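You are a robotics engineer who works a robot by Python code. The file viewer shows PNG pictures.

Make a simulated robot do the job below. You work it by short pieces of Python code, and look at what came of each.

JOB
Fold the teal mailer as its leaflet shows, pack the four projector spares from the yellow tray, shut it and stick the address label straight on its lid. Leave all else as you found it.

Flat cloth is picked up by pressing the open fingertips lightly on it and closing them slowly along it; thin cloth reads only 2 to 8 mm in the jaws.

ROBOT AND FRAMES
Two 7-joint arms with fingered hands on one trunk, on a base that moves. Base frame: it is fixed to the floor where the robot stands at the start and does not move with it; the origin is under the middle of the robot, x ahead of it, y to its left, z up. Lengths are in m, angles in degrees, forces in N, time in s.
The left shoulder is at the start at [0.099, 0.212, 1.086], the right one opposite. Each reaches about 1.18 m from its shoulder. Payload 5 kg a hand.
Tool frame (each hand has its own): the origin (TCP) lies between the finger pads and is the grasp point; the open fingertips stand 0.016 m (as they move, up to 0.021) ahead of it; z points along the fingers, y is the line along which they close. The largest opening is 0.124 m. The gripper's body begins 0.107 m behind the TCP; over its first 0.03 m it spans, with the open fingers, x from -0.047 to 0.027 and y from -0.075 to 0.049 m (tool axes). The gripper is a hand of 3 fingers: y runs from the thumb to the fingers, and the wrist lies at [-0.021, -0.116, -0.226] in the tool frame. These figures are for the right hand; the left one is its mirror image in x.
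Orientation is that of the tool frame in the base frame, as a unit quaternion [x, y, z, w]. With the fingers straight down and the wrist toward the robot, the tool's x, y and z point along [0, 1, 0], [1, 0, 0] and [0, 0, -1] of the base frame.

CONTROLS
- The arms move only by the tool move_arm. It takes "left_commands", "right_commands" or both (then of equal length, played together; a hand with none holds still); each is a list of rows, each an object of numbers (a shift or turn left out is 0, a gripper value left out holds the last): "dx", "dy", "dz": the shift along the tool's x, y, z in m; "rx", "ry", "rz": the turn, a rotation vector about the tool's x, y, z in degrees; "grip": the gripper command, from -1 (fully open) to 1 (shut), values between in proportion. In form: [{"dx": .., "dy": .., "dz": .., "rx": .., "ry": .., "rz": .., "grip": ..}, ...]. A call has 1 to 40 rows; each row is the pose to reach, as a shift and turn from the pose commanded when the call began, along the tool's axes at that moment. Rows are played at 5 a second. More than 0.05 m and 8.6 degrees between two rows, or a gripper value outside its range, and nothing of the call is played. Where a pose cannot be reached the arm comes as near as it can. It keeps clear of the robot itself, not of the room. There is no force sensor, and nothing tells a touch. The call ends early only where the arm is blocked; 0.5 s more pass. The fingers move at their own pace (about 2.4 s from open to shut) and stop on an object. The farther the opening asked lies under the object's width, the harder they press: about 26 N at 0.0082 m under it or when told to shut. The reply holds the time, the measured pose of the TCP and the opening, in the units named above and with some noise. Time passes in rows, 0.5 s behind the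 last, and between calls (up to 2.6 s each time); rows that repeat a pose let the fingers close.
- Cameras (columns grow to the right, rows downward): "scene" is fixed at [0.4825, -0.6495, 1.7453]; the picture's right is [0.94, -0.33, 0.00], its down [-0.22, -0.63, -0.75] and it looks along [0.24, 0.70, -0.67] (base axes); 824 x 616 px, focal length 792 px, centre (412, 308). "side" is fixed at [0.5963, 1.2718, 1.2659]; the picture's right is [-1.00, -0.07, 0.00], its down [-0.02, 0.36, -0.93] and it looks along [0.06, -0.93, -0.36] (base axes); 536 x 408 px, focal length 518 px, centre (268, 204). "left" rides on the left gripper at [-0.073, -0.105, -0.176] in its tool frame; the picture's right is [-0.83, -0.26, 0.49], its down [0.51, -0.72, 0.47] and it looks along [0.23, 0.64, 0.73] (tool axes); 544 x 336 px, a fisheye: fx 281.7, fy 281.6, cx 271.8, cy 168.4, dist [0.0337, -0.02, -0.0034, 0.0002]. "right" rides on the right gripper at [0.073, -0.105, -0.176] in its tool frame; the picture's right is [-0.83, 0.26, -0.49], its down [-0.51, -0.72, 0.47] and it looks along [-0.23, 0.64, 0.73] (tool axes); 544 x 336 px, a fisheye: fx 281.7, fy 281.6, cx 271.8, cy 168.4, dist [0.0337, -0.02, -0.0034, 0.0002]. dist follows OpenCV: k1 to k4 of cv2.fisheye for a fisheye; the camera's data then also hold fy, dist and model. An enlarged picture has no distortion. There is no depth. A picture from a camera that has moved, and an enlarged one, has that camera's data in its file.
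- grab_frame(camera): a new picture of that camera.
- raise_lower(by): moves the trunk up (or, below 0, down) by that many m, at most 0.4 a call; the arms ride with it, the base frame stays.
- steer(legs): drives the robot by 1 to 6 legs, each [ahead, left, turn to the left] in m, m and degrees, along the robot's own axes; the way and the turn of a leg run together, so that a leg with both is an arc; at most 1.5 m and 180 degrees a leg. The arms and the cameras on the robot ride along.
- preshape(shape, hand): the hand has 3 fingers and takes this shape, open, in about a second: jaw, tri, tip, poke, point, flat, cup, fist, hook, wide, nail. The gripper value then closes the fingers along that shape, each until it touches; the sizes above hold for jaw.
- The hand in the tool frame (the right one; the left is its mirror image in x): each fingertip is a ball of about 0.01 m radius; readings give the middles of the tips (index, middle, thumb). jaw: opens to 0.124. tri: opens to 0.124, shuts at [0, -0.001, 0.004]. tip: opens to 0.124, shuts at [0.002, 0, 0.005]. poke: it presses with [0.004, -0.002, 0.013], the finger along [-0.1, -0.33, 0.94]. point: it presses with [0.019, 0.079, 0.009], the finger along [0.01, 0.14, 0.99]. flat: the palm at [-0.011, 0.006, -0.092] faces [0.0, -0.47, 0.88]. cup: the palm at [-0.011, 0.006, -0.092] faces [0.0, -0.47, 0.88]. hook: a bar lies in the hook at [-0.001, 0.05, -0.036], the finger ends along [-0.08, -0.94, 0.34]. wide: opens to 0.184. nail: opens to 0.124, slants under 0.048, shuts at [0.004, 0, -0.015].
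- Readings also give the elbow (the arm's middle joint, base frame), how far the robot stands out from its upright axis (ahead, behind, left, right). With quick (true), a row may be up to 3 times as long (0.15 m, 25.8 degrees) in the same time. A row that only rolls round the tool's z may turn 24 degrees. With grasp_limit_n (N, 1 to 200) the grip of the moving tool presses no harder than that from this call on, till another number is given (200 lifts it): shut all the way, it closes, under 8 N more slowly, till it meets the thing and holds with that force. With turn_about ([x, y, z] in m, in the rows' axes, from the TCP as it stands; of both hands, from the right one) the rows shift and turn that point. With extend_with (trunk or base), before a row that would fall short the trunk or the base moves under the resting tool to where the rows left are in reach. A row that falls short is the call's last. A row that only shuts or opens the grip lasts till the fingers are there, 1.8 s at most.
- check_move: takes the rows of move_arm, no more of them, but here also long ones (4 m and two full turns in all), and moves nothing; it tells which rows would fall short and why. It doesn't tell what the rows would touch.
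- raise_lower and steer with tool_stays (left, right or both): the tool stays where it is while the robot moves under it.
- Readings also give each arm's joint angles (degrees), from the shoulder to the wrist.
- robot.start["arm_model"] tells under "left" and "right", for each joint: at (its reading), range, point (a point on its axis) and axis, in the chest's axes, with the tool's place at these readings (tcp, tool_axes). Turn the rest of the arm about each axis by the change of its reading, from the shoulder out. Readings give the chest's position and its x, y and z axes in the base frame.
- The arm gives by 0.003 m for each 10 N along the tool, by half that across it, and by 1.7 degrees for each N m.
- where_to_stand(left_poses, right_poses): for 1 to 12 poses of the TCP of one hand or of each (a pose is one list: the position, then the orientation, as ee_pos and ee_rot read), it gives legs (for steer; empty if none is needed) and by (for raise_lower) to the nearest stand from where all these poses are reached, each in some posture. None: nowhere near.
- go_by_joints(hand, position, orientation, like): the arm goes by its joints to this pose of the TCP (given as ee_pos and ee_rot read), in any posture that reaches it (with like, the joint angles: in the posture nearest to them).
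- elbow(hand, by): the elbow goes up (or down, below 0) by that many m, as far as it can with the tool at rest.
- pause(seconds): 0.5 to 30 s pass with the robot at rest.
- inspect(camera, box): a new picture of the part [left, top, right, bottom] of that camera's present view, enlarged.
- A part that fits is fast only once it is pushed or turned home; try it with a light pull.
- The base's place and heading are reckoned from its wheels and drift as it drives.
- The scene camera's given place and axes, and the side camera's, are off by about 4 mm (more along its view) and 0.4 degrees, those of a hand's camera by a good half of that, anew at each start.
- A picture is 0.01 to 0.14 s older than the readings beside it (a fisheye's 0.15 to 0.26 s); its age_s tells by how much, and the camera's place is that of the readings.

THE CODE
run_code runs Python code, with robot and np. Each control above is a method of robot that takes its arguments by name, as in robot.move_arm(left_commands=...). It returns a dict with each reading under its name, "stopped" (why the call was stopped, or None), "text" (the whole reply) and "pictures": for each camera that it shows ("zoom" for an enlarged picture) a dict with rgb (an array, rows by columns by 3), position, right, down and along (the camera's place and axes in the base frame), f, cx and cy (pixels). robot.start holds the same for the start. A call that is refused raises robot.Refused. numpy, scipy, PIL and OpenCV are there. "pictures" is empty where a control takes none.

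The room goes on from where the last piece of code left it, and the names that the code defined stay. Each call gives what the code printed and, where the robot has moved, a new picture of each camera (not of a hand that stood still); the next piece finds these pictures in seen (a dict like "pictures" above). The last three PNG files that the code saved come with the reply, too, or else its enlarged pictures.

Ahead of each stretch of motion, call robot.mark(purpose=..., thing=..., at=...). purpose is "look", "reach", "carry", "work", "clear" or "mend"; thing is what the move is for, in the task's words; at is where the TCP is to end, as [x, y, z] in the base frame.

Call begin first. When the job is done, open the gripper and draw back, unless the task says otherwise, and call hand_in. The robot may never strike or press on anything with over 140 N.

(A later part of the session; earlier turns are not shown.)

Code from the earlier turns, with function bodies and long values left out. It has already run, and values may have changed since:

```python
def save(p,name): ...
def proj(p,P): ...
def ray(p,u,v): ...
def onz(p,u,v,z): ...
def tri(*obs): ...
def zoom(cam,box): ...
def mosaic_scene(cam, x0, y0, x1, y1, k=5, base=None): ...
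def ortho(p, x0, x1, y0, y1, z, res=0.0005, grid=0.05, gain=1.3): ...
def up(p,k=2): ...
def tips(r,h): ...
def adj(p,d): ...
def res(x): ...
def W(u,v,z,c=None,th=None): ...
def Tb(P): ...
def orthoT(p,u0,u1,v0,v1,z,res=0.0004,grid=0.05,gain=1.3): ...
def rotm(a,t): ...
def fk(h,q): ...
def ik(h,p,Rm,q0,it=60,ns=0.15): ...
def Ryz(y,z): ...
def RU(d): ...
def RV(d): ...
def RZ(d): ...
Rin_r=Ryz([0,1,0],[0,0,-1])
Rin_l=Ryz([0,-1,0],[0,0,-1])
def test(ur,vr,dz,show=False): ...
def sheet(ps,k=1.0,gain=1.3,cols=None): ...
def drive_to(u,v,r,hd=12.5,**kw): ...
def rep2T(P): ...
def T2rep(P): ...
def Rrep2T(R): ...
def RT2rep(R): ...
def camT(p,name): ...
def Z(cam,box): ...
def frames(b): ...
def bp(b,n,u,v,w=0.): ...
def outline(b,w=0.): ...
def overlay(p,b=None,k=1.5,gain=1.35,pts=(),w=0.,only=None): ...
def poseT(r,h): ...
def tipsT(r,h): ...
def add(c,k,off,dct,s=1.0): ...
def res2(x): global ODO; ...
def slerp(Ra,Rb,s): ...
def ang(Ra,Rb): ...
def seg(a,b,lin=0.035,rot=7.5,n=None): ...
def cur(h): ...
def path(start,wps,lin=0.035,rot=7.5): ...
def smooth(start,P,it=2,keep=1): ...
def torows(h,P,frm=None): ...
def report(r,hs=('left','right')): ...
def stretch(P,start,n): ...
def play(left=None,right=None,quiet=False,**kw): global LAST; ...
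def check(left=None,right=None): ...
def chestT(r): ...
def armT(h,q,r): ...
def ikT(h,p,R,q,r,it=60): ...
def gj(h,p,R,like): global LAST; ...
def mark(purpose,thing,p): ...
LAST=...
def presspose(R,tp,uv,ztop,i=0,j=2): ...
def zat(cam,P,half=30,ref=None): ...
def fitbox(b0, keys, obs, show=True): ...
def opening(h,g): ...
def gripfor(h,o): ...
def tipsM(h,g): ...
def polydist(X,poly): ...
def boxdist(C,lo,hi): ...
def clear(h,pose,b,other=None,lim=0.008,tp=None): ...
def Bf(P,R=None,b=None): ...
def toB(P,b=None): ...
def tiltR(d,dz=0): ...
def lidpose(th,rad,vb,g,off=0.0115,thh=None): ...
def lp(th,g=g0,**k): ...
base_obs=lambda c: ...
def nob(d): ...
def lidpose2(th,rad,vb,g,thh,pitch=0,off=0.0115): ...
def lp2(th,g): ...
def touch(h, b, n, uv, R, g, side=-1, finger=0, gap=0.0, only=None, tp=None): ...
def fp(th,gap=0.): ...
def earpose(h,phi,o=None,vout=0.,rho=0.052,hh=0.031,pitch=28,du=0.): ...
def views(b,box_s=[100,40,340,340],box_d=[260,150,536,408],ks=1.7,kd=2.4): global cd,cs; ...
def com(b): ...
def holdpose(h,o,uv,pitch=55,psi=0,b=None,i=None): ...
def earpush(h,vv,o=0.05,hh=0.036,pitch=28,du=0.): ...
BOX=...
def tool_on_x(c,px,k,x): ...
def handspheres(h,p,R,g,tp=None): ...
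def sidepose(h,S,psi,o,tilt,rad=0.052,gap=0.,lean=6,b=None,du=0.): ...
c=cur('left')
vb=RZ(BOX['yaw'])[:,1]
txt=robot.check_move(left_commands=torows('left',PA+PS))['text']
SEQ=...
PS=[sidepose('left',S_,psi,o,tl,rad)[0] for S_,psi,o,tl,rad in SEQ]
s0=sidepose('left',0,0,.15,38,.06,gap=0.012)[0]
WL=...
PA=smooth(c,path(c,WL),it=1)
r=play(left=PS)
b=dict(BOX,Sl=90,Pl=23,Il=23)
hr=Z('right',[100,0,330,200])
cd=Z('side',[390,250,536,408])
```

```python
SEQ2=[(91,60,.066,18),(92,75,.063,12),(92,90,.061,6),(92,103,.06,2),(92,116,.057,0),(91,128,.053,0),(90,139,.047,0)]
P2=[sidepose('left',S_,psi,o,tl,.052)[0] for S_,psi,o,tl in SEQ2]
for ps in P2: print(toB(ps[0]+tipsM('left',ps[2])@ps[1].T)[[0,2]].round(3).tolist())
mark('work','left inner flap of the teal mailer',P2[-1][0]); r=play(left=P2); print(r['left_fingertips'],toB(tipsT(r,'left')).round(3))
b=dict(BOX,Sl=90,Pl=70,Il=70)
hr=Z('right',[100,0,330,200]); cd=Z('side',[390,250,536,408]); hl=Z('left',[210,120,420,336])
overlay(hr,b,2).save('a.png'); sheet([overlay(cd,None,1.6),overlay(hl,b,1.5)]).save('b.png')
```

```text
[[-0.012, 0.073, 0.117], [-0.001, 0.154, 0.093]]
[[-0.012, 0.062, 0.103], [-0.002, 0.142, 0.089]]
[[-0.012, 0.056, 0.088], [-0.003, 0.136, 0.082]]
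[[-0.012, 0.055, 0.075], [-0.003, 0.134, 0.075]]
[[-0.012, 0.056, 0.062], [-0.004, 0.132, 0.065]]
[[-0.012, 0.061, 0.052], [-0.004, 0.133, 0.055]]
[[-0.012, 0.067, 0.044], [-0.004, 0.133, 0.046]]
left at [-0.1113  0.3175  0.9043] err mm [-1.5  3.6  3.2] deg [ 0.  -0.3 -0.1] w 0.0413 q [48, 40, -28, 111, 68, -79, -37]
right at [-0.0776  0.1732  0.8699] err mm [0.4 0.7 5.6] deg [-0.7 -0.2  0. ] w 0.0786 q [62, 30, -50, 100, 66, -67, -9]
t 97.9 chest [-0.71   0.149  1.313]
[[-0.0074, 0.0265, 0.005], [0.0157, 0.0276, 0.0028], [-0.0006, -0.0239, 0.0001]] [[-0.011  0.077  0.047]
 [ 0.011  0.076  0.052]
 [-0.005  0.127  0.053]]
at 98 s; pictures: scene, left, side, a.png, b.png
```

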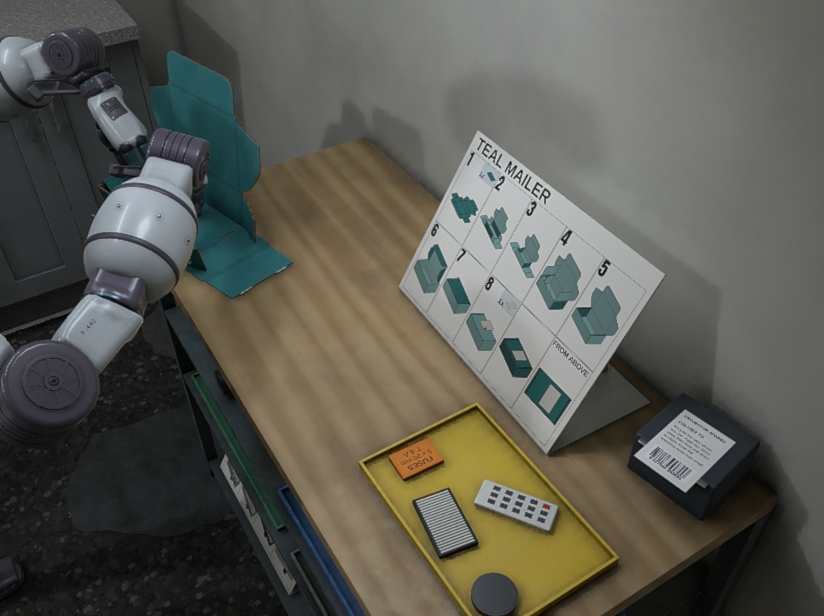

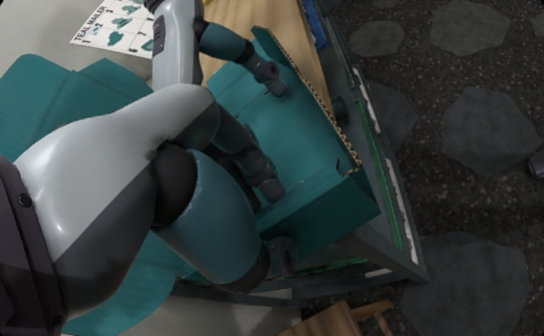

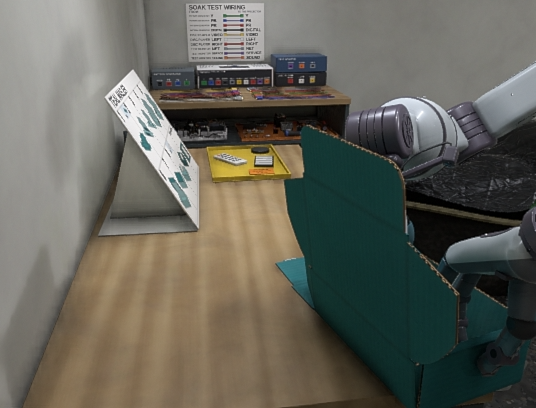

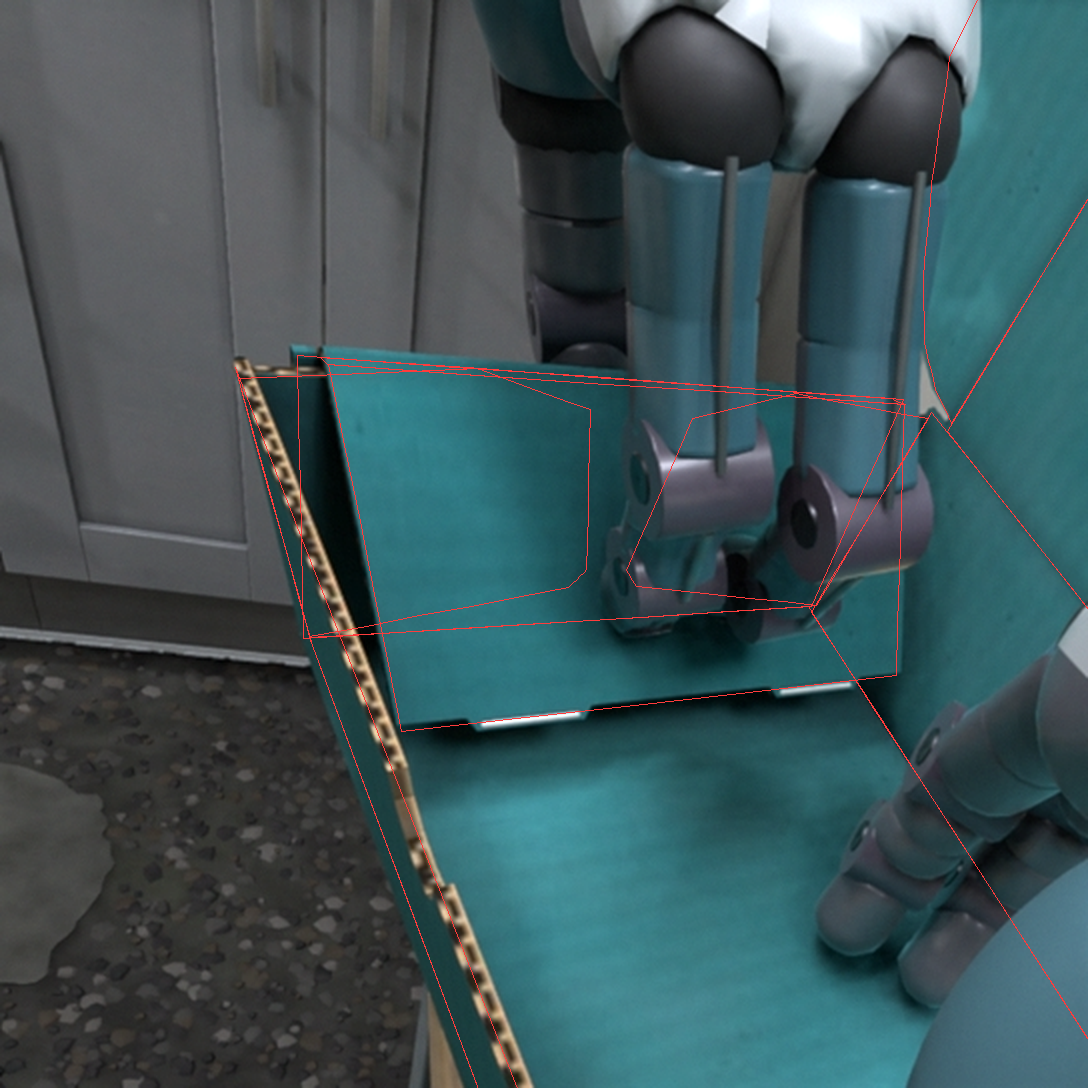

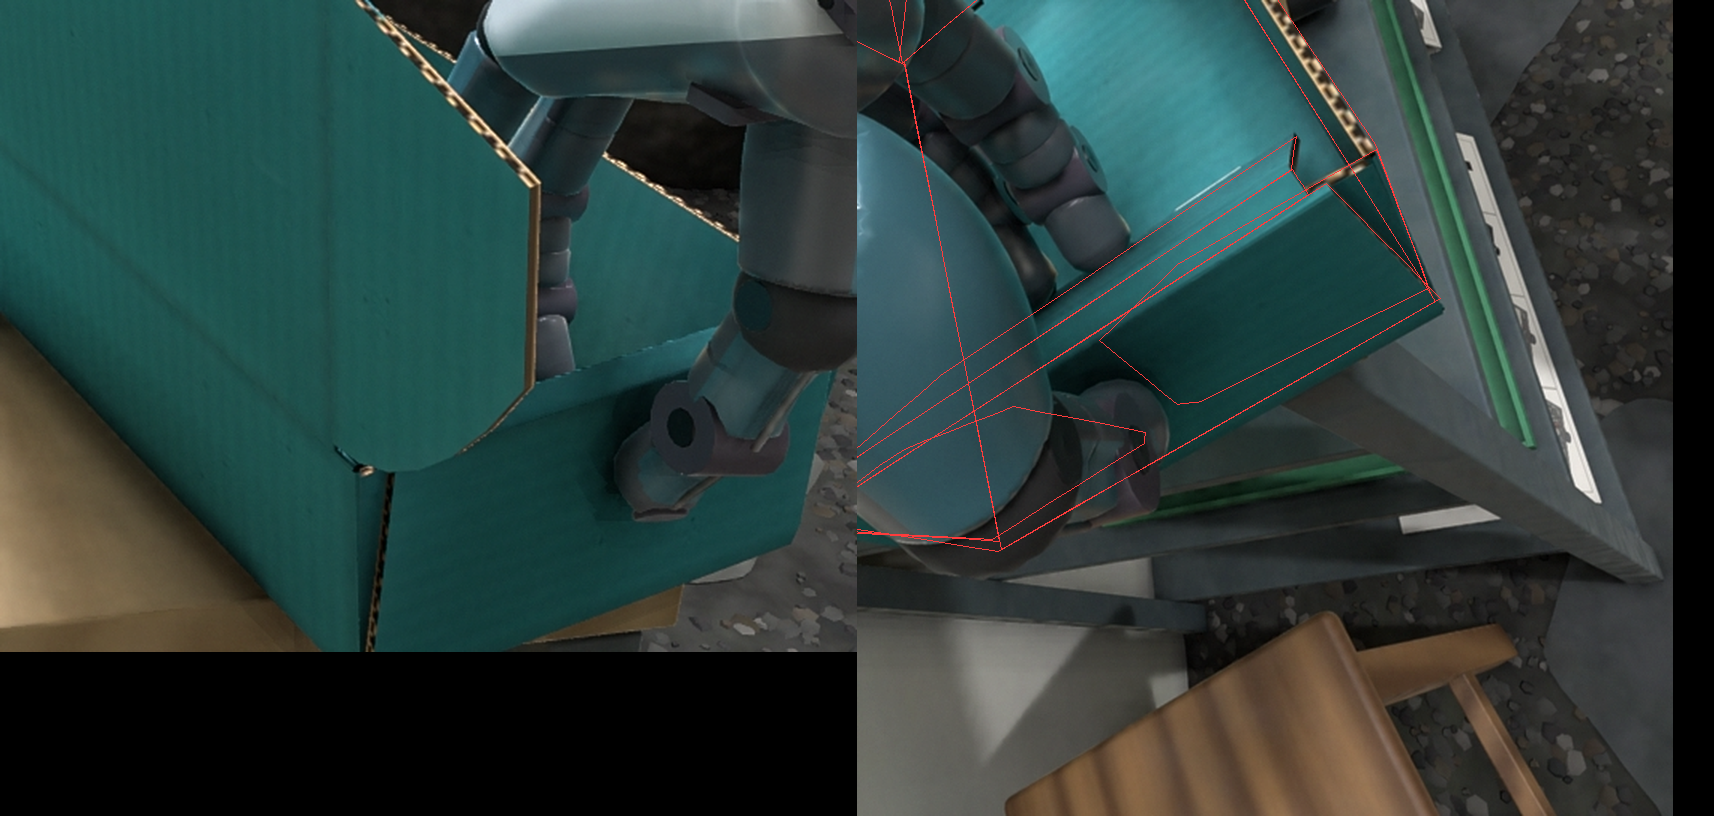

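```python
c=cur('left'); t0=toB(c[0]); print(t0)
P3=[(Bf([t0[0],v_,h_]),c[1],gripfor('left',o)) for v_,h_,o in[(0.104,0.046,0.04),(0.106,0.042,0.032),(0.108,0.039,0.024),(0.110,0.037,0.016),(0.1115,0.036,0.008),(0.112,0.036,0.0),(0.112,0.036,0.0),(0.112,0.036,0.0)]]
r=play(left=P3); print(r['left_fingertips'],toB(tipsT(r,'left')).round(3))
b=dict(BOX,Sl=90,Pl=90,Il=90)
hr=Z('right',[130,50,300,180]); cd=Z('side',[390,250,536,408]); hl=Z('left',[210,120,420,336])
overlay(hr,None,2.2).save('a.png'); sheet([overlay(cd,None,1.6),overlay(hl,b,1.5)]).save('b.png')
```

```text
[-0.0040494   0.09958574  0.04957365]
left at [-0.1143  0.3241  0.8927] err mm [-1.3 -1.9  5.2] deg [-0.8 -0.5 -0.2] w 0.0411 q [46, 40, -28, 111, 69, -77, -39]
right at [-0.0777  0.1725  0.8699] err mm [0.3 0.  5.6] deg [-0.6 -0.   0.1] w 0.0785 q [62, 30, -50, 100, 66, -67, -9]
t 104.4 chest [-0.71   0.148  1.312]
[[-0.0077, 0.0307, 0.0041], [0.0158, 0.0296, 0.0046], [0.0001, -0.0237, 0.0015]] [[-0.013  0.08   0.037]
 [ 0.01   0.081  0.039]
 [-0.005  0.134  0.039]]
at 106 s; pictures: scene, left, side, a.png, b.png
```

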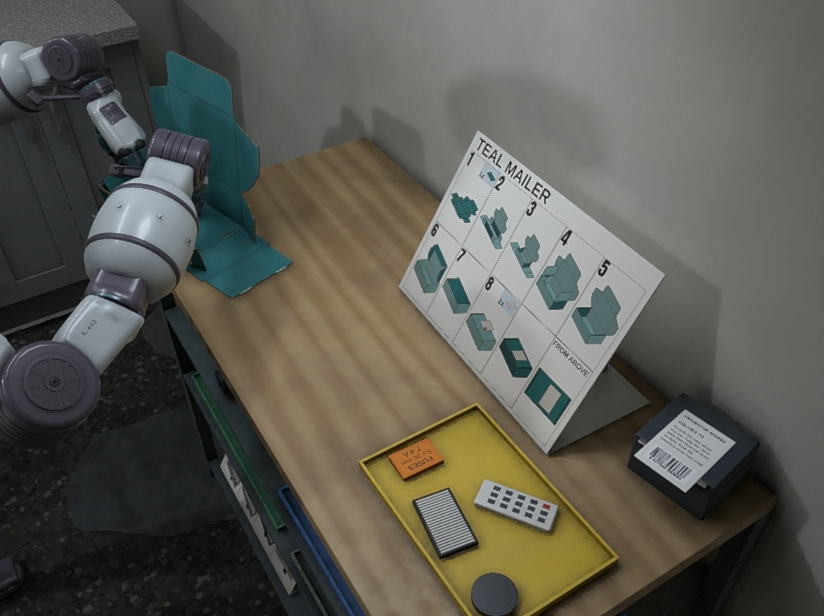

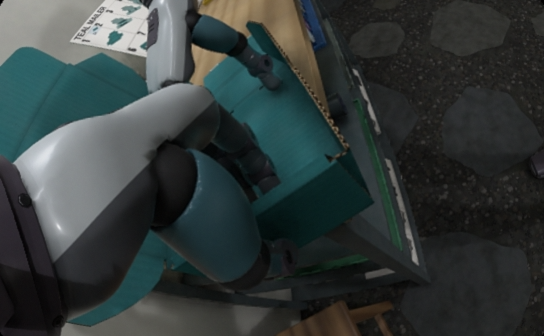

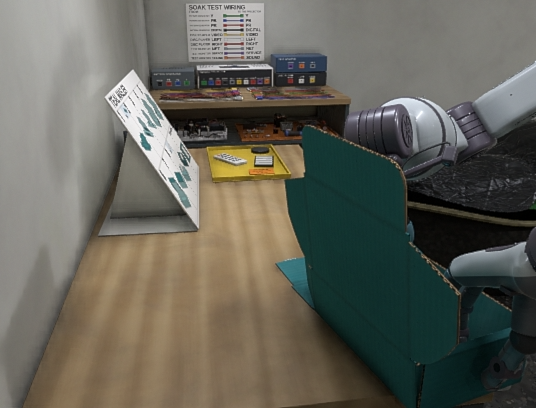

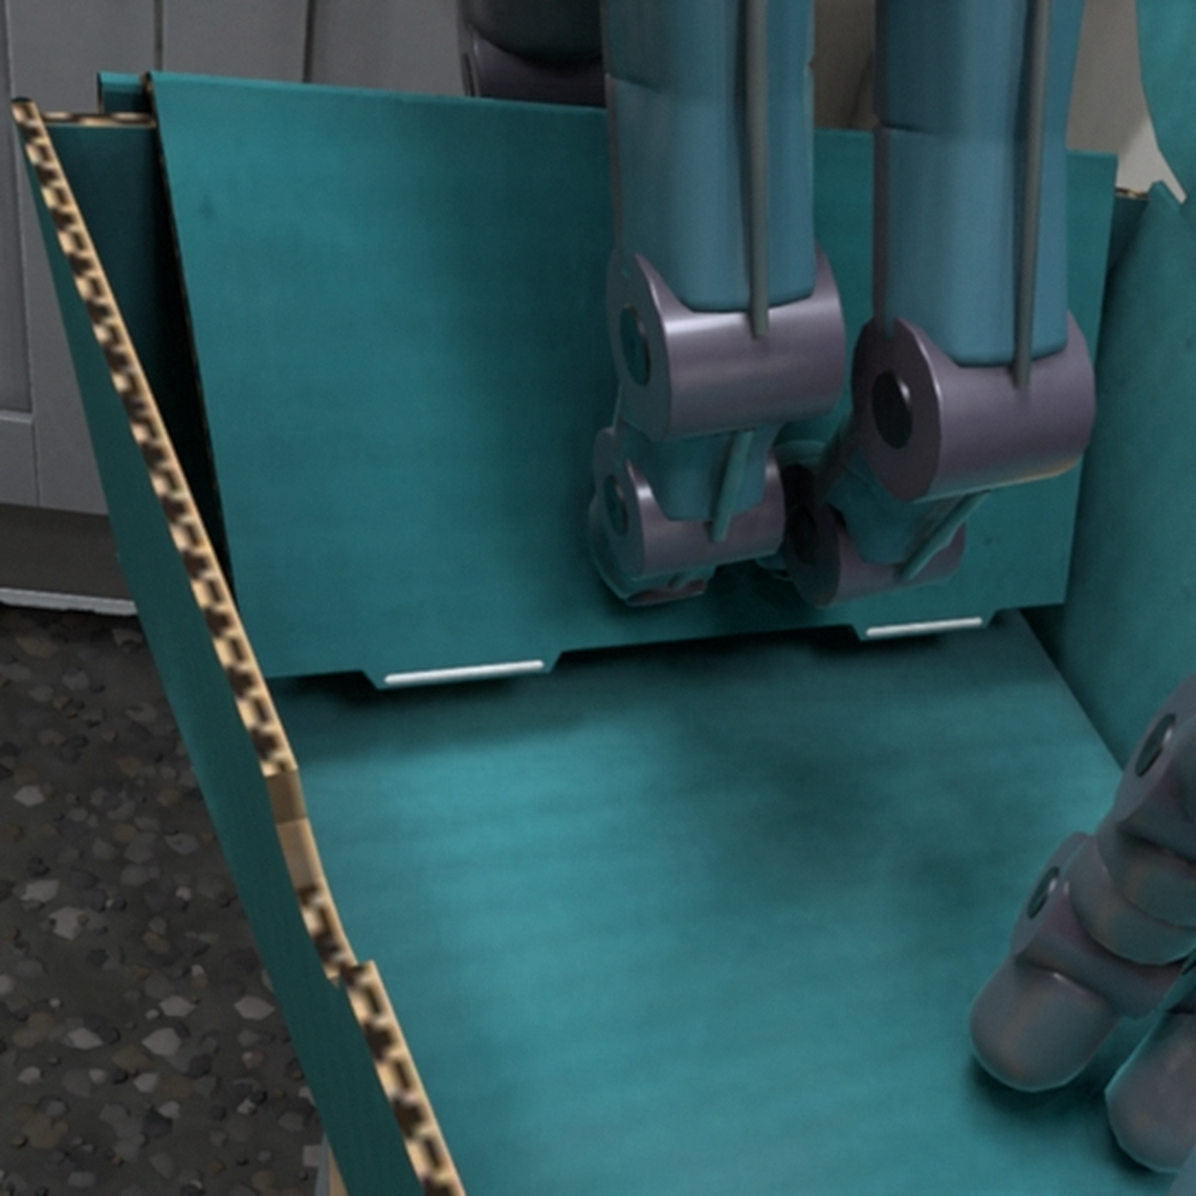

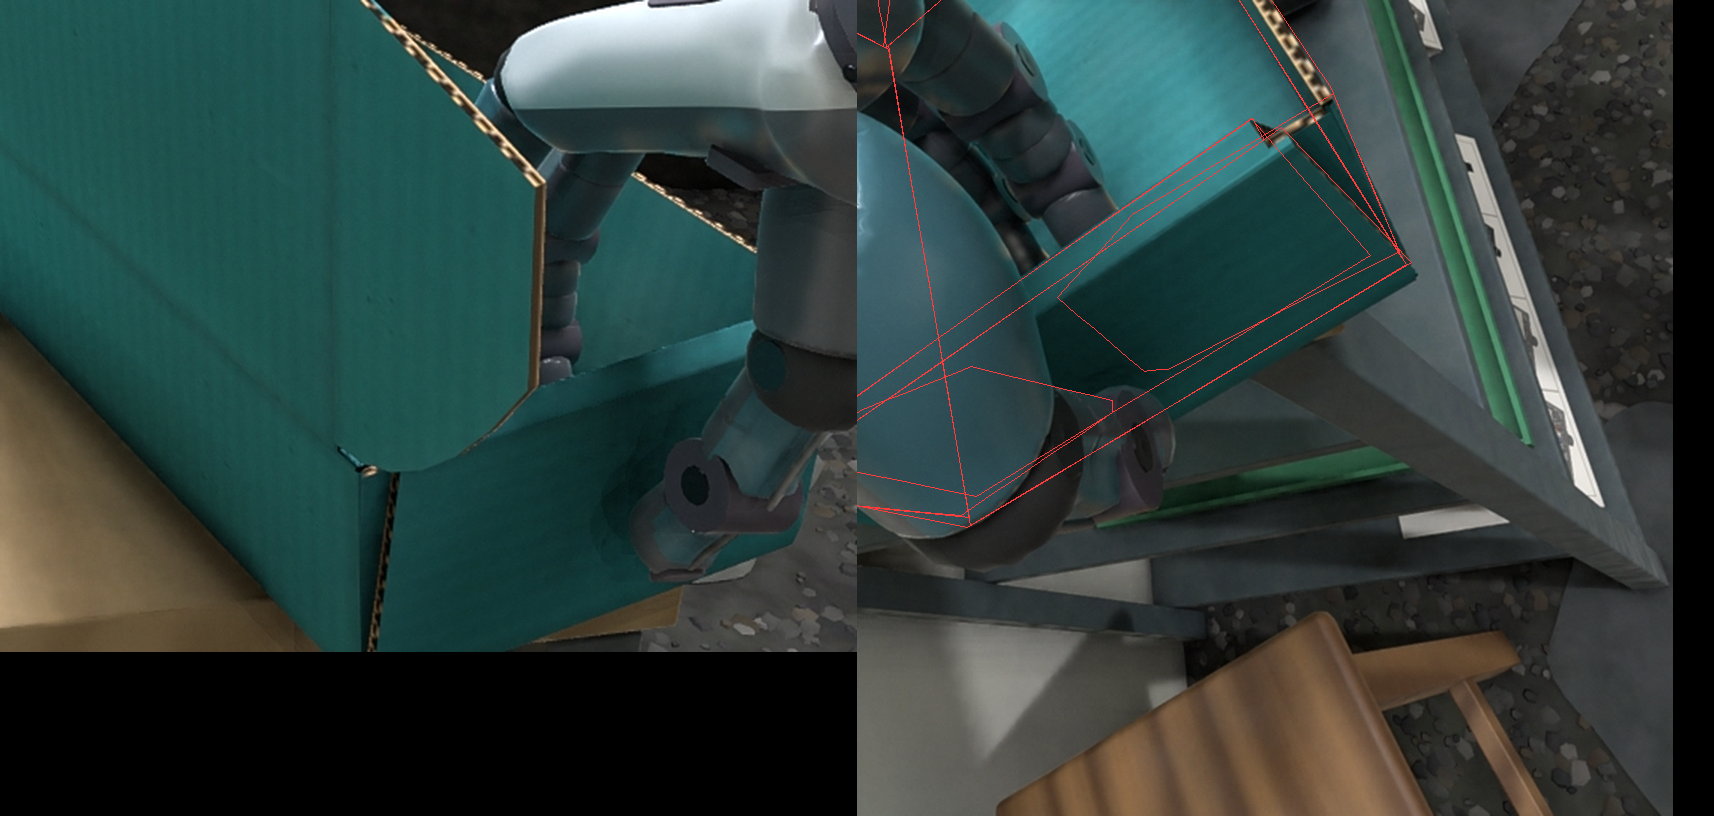

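```python
tpF=np.array(r['left_fingertips'])
def fork(h,tp,psi,tilt,vth=0.1275,hf=0.028,um=0.0,b=None):
    b=b or BOX; s=1 if h=='left' else -1
    R=RZ(s*psi)@RV(-6)@RU(s*tilt)@(Rin_l if s>0 else Rin_r); w=tp@R.T
    p=np.array([um-(w[1][0]+w[2][0])/2,s*vth-w[2][1],hf-w[1][2]]); P,Rw=Bf(p,R,b=b); return (P,Rw,1.0),p+w
PK=[]
for i,psi in enumerate([3,8,14,20,25,30]):
    ps,w=fork('left',tpF,psi,min(10,2*(i+1)),vth=np.interp(i,[0,2],[0.132,0.128]),hf=np.interp(i,[0,5],[0.034,0.029]),um=0.002); PK.append(ps)
    print(psi,w.round(3).tolist(),{k:v for k,v in clear('left',ps,dict(BOX,Sl=90,Pl=83,Il=83),cur('right'),lim=0.008,tp=tpF).items() if 'tip' not in k})
c=cur('right')
r=play(left=PK,right=[(c[0]+[0,0,-0.002],c[1],c[2])]); print(r['left_fingertips'],toB(tipsT(r,'left')).round(3))
hr=Z('right',[130,50,300,180]); cd=Z('side',[390,250,536,408]); hl=Z('left',[210,120,420,336])
overlay(hr,dict(BOX,Sl=90,Pl=83,Il=83),2.2).save('a.png'); sheet([overlay(cd,None,1.6),overlay(hl,b,1.5)]).save('b.png')
```

```text
3 [[-0.012, 0.077, 0.032], [0.011, 0.08, 0.034], [-0.007, 0.132, 0.037]] {}
8 [[-0.009, 0.075, 0.031], [0.014, 0.08, 0.033], [-0.01, 0.13, 0.038]] {}
14 [[-0.006, 0.074, 0.03], [0.016, 0.081, 0.032], [-0.012, 0.128, 0.039]] {}
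20 [[-0.003, 0.075, 0.029], [0.019, 0.085, 0.031], [-0.015, 0.128, 0.04]] {'thumb-Sl': 8}
25 [[-0.0, 0.077, 0.028], [0.021, 0.088, 0.03], [-0.017, 0.128, 0.041]] {'thumb-Sl': 6, 'thumb-Pl': 8, 'middlenail-Il': 4}
30 [[0.003, 0.079, 0.027], [0.022, 0.091, 0.029], [-0.018, 0.128, 0.04]] {'thumb-Fl': 8, 'thumb-Sl': 6, 'thumb-Pl': 7, 'middlenail-Il': 0}
left at [-0.116   0.3176  0.893 ] err mm [-1.9 -3.5  4.5] deg [-0.8 -0.6 -1.3] w 0.0425 q [48, 37, -31, 116, 46, -87, -4]
right at [-0.0786  0.1728  0.8684] err mm [-0.6  0.3  6.1] deg [-0.6 -0.1  0.1] w 0.0773 q [62, 30, -50, 100, 66, -67, -9]
t 109.8 chest [-0.71   0.148  1.312]
[[-0.0086, 0.0284, 0.0045], [0.0138, 0.0353, 0.0044], [0.0036, -0.0292, 0.0028]] [[-0.003  0.077  0.032]
 [ 0.02   0.082  0.033]
 [-0.02   0.132  0.044]]
at 110 s; pictures: scene, left, side, a.png, b.png
```

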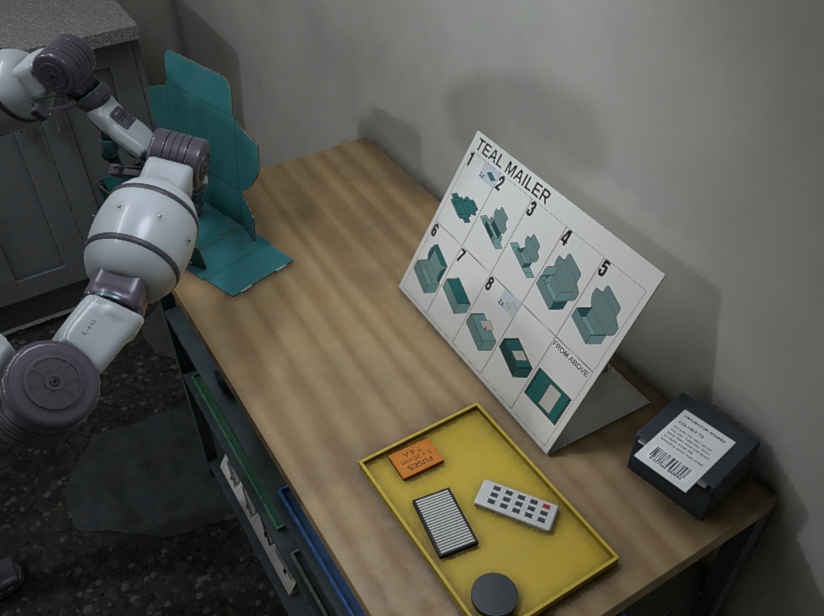

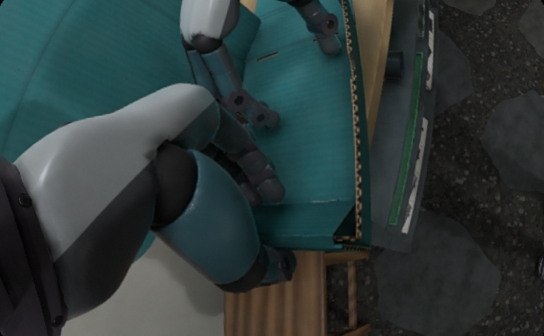

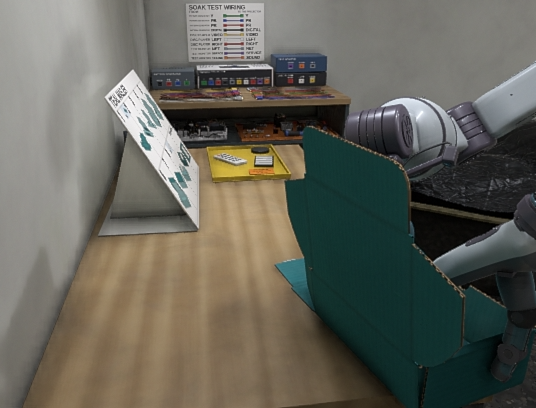

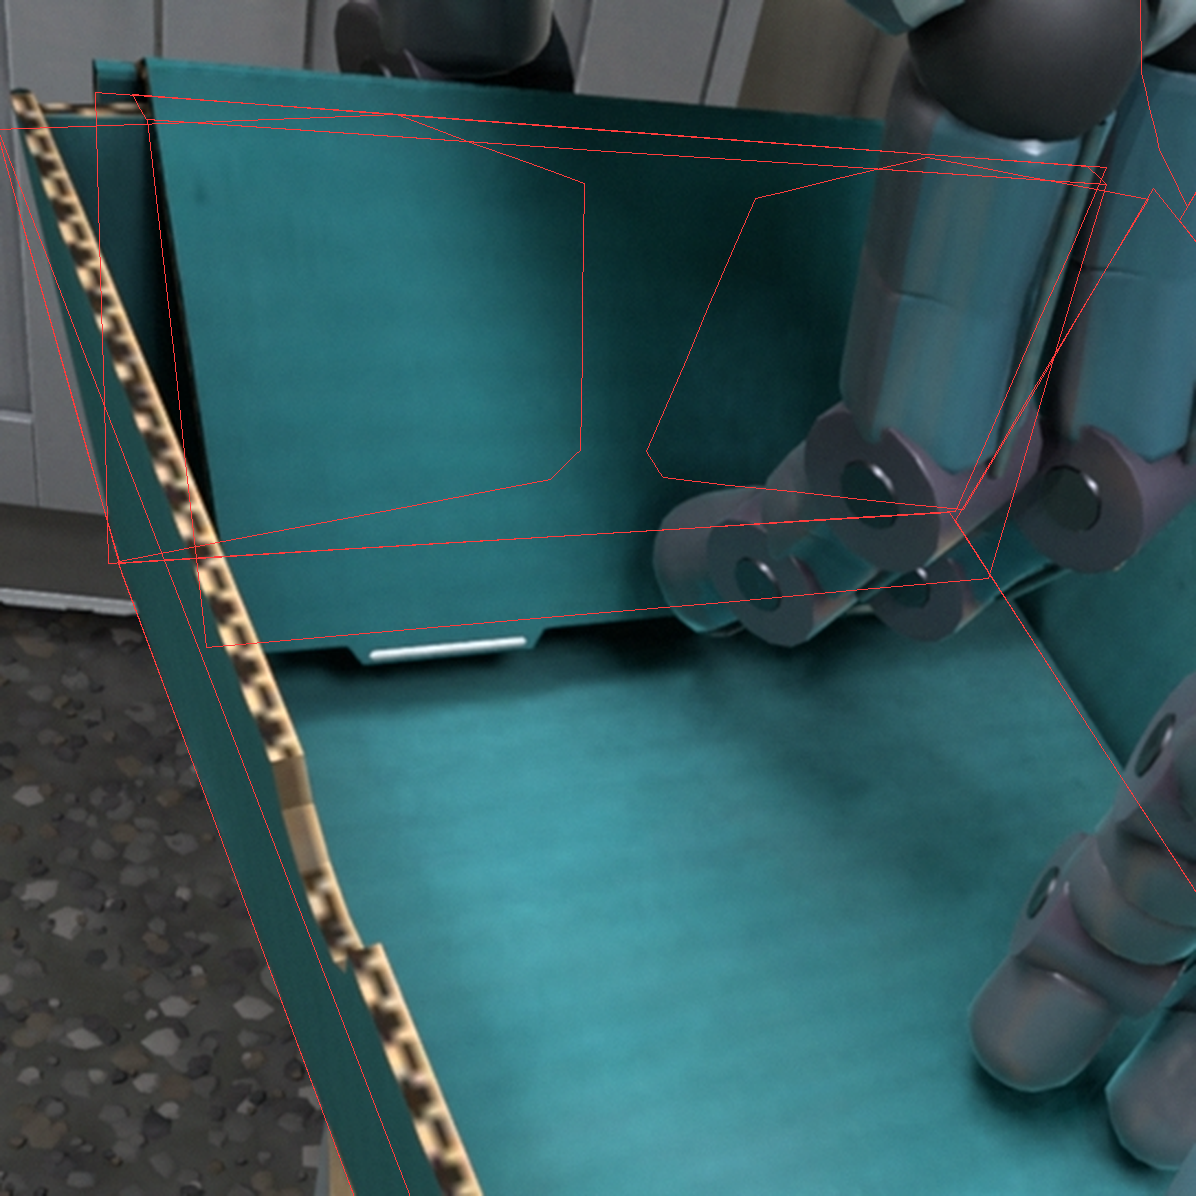

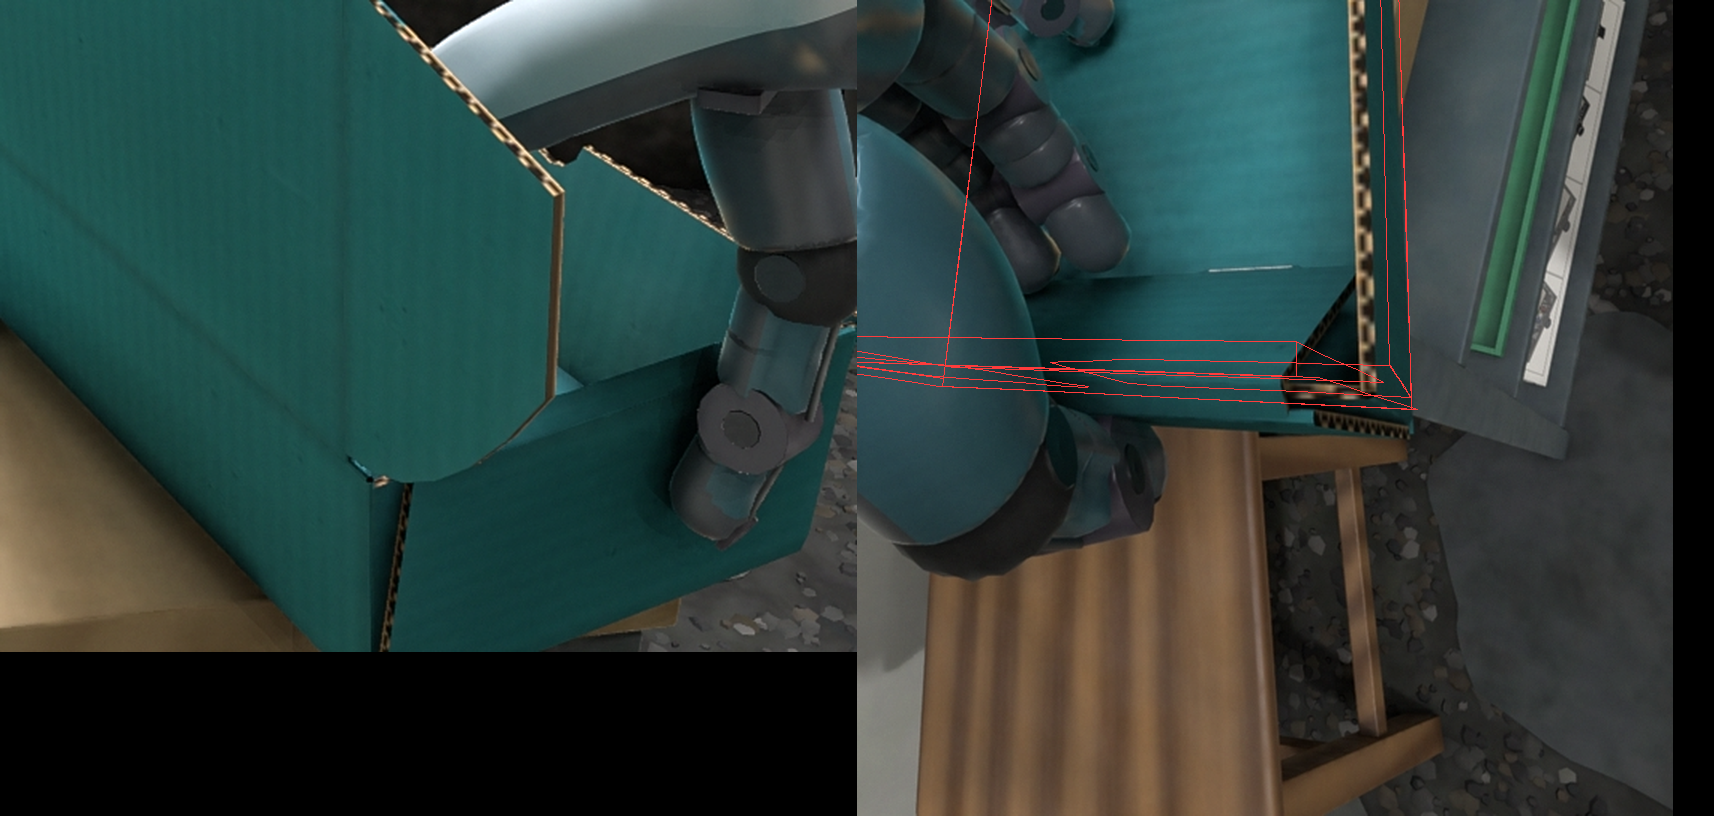

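```python
h1=Z('left',[310,185,390,265]); h2=Z('right',[130,55,190,115]); h3=Z('right',[150,115,220,175]); d1=Z('side',[405,345,470,395])
sheet([h1],2.2,1.8).save('a.png'); sheet([h2,h3],1.7,1.6).save('b.png'); sheet([d1],2,2).save('c.png')
```

```text
at 110 s; pictures: a.png, b.png, c.png
```

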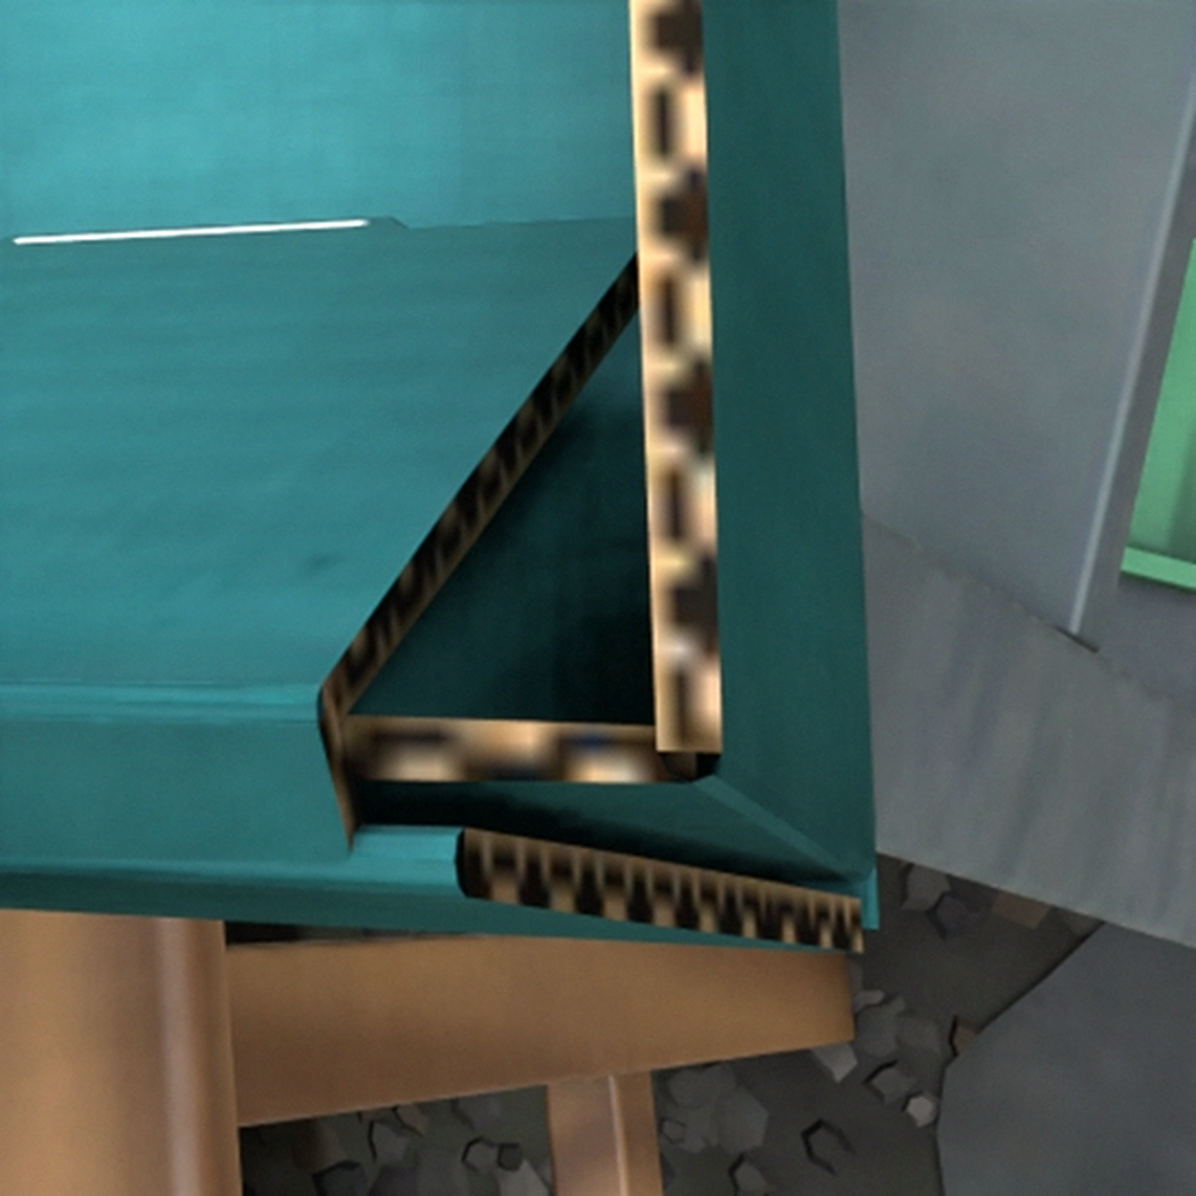

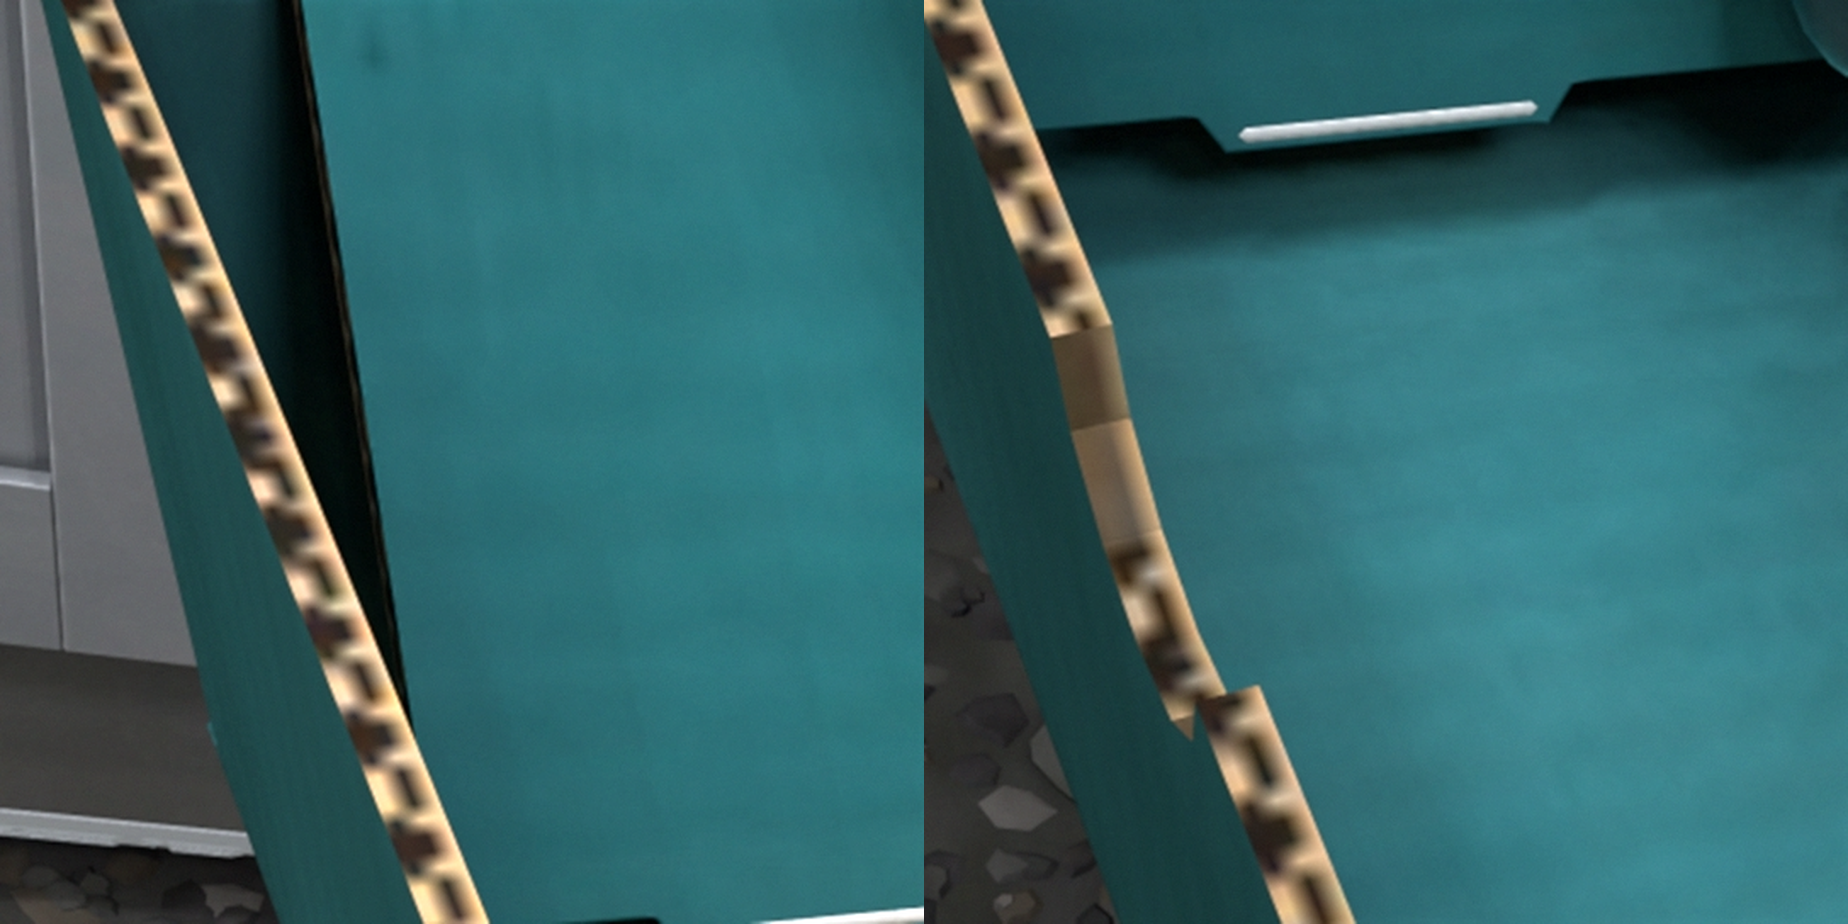

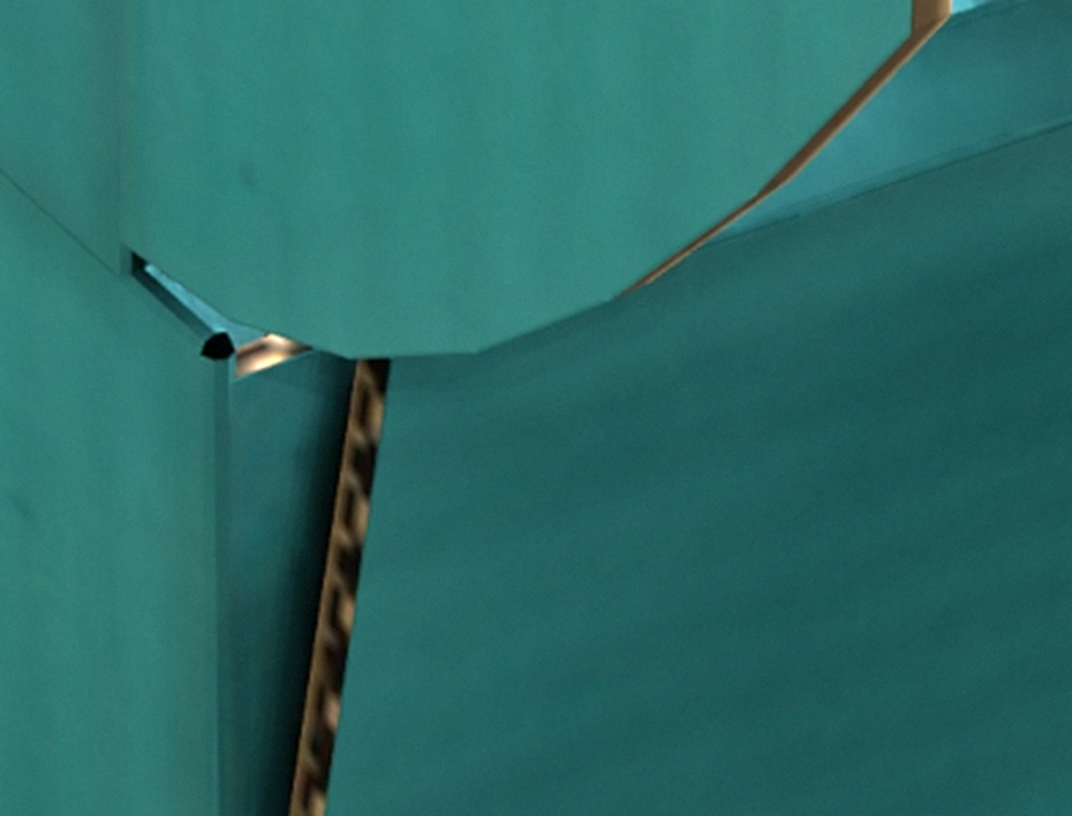

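```python
from PIL import Image
ims=[]
for c in ['scene','side','left','right']:
    rr=robot.grab_frame(camera=c); ims.append(rr['pictures'][c]['rgb'])
Wd=824+544; Hh=616+408
can=np.zeros((Hh,Wd,3),np.uint8)
can[:616,:824]=ims[0]; can[616:616+408,:536]=ims[1]; can[:336,824:]=ims[2]; can[340:676,824:]=ims[3]
Image.fromarray(can).save('all.png')
print(LAST['text'])
```

```text
t: 109.8
left_ee_pos: [0.3984, 0.7759, 0.893]
left_ee_rot: [0.873, 0.479, 0.007, -0.093]
left_width: 0.0425
left_shape: wide
left_fingertips: [[-0.0086, 0.0284, 0.0045], [0.0138, 0.0353, 0.0044], [0.0036, -0.0292, 0.0028]]
left_joint angles: [47.8, 36.7, -31.1, 116.2, 45.5, -86.6, -4.1]
left_elbow: [-0.0325, 1.0064, 0.969]
right_ee_pos: [0.4671, 0.6431, 0.8684]
right_ee_rot: [0.146, 0.986, 0.028, -0.077]
right_width: 0.0773
right_shape: wide
right_fingertips: [[0.0085, 0.0488, 0.0043], [-0.0143, 0.049, 0.0041], [0.0004, -0.048, 0.0028]]
right_joint angles: [61.6, 30.3, -49.7, 99.7, 65.6, -67.3, -8.8]
right_elbow: [0.2597, 0.1366, 0.9992]
left joints allow a turn about the tool's z of: [190.0, -140.0]
right joints allow a turn about the tool's z of: [100.0, -170.0]
trunk travel left (down, up): [-0.493, 0.07]
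robot x, y, heading: [-0.1762, 0.4791, 13.2]
stands out: [0.739, 0.26, 0.576, 0.525]
chest position: [-0.1461, 0.4838, 1.3121]
chest axes: [[0.9124, 0.2146, -0.3484], [-0.2286, 0.9735, 0.0008], [0.3394, 0.0789, 0.9373]]
at 110 s; pictures: all.png
```

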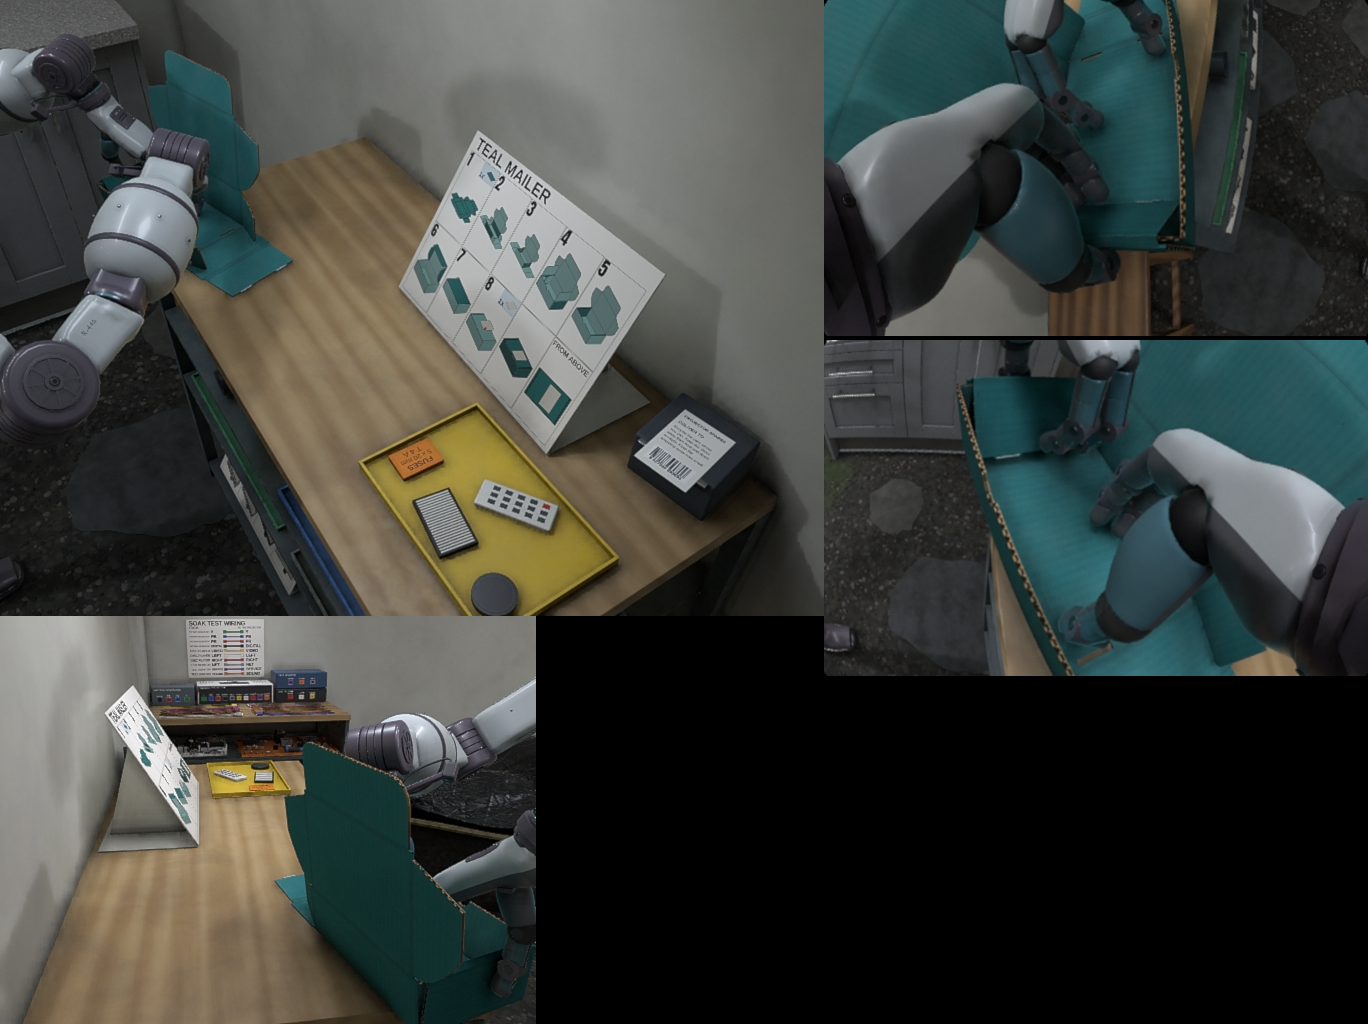

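```python
zl=Z('left',[290,170,400,280]); zr=Z('right',[120,20,300,160]); zs=Z('side',[400,300,536,408])
sheet([zl,zr],1.6,1.8).save('a.png'); sheet([zs],2.2,2.0).save('b.png')
print(zl['rgb'].shape,zr['rgb'].shape,zs['rgb'].shape)
```

```text
(544, 544, 3) (544, 544, 3) (408, 536, 3)
at 110 s; pictures: a.png, b.png
```

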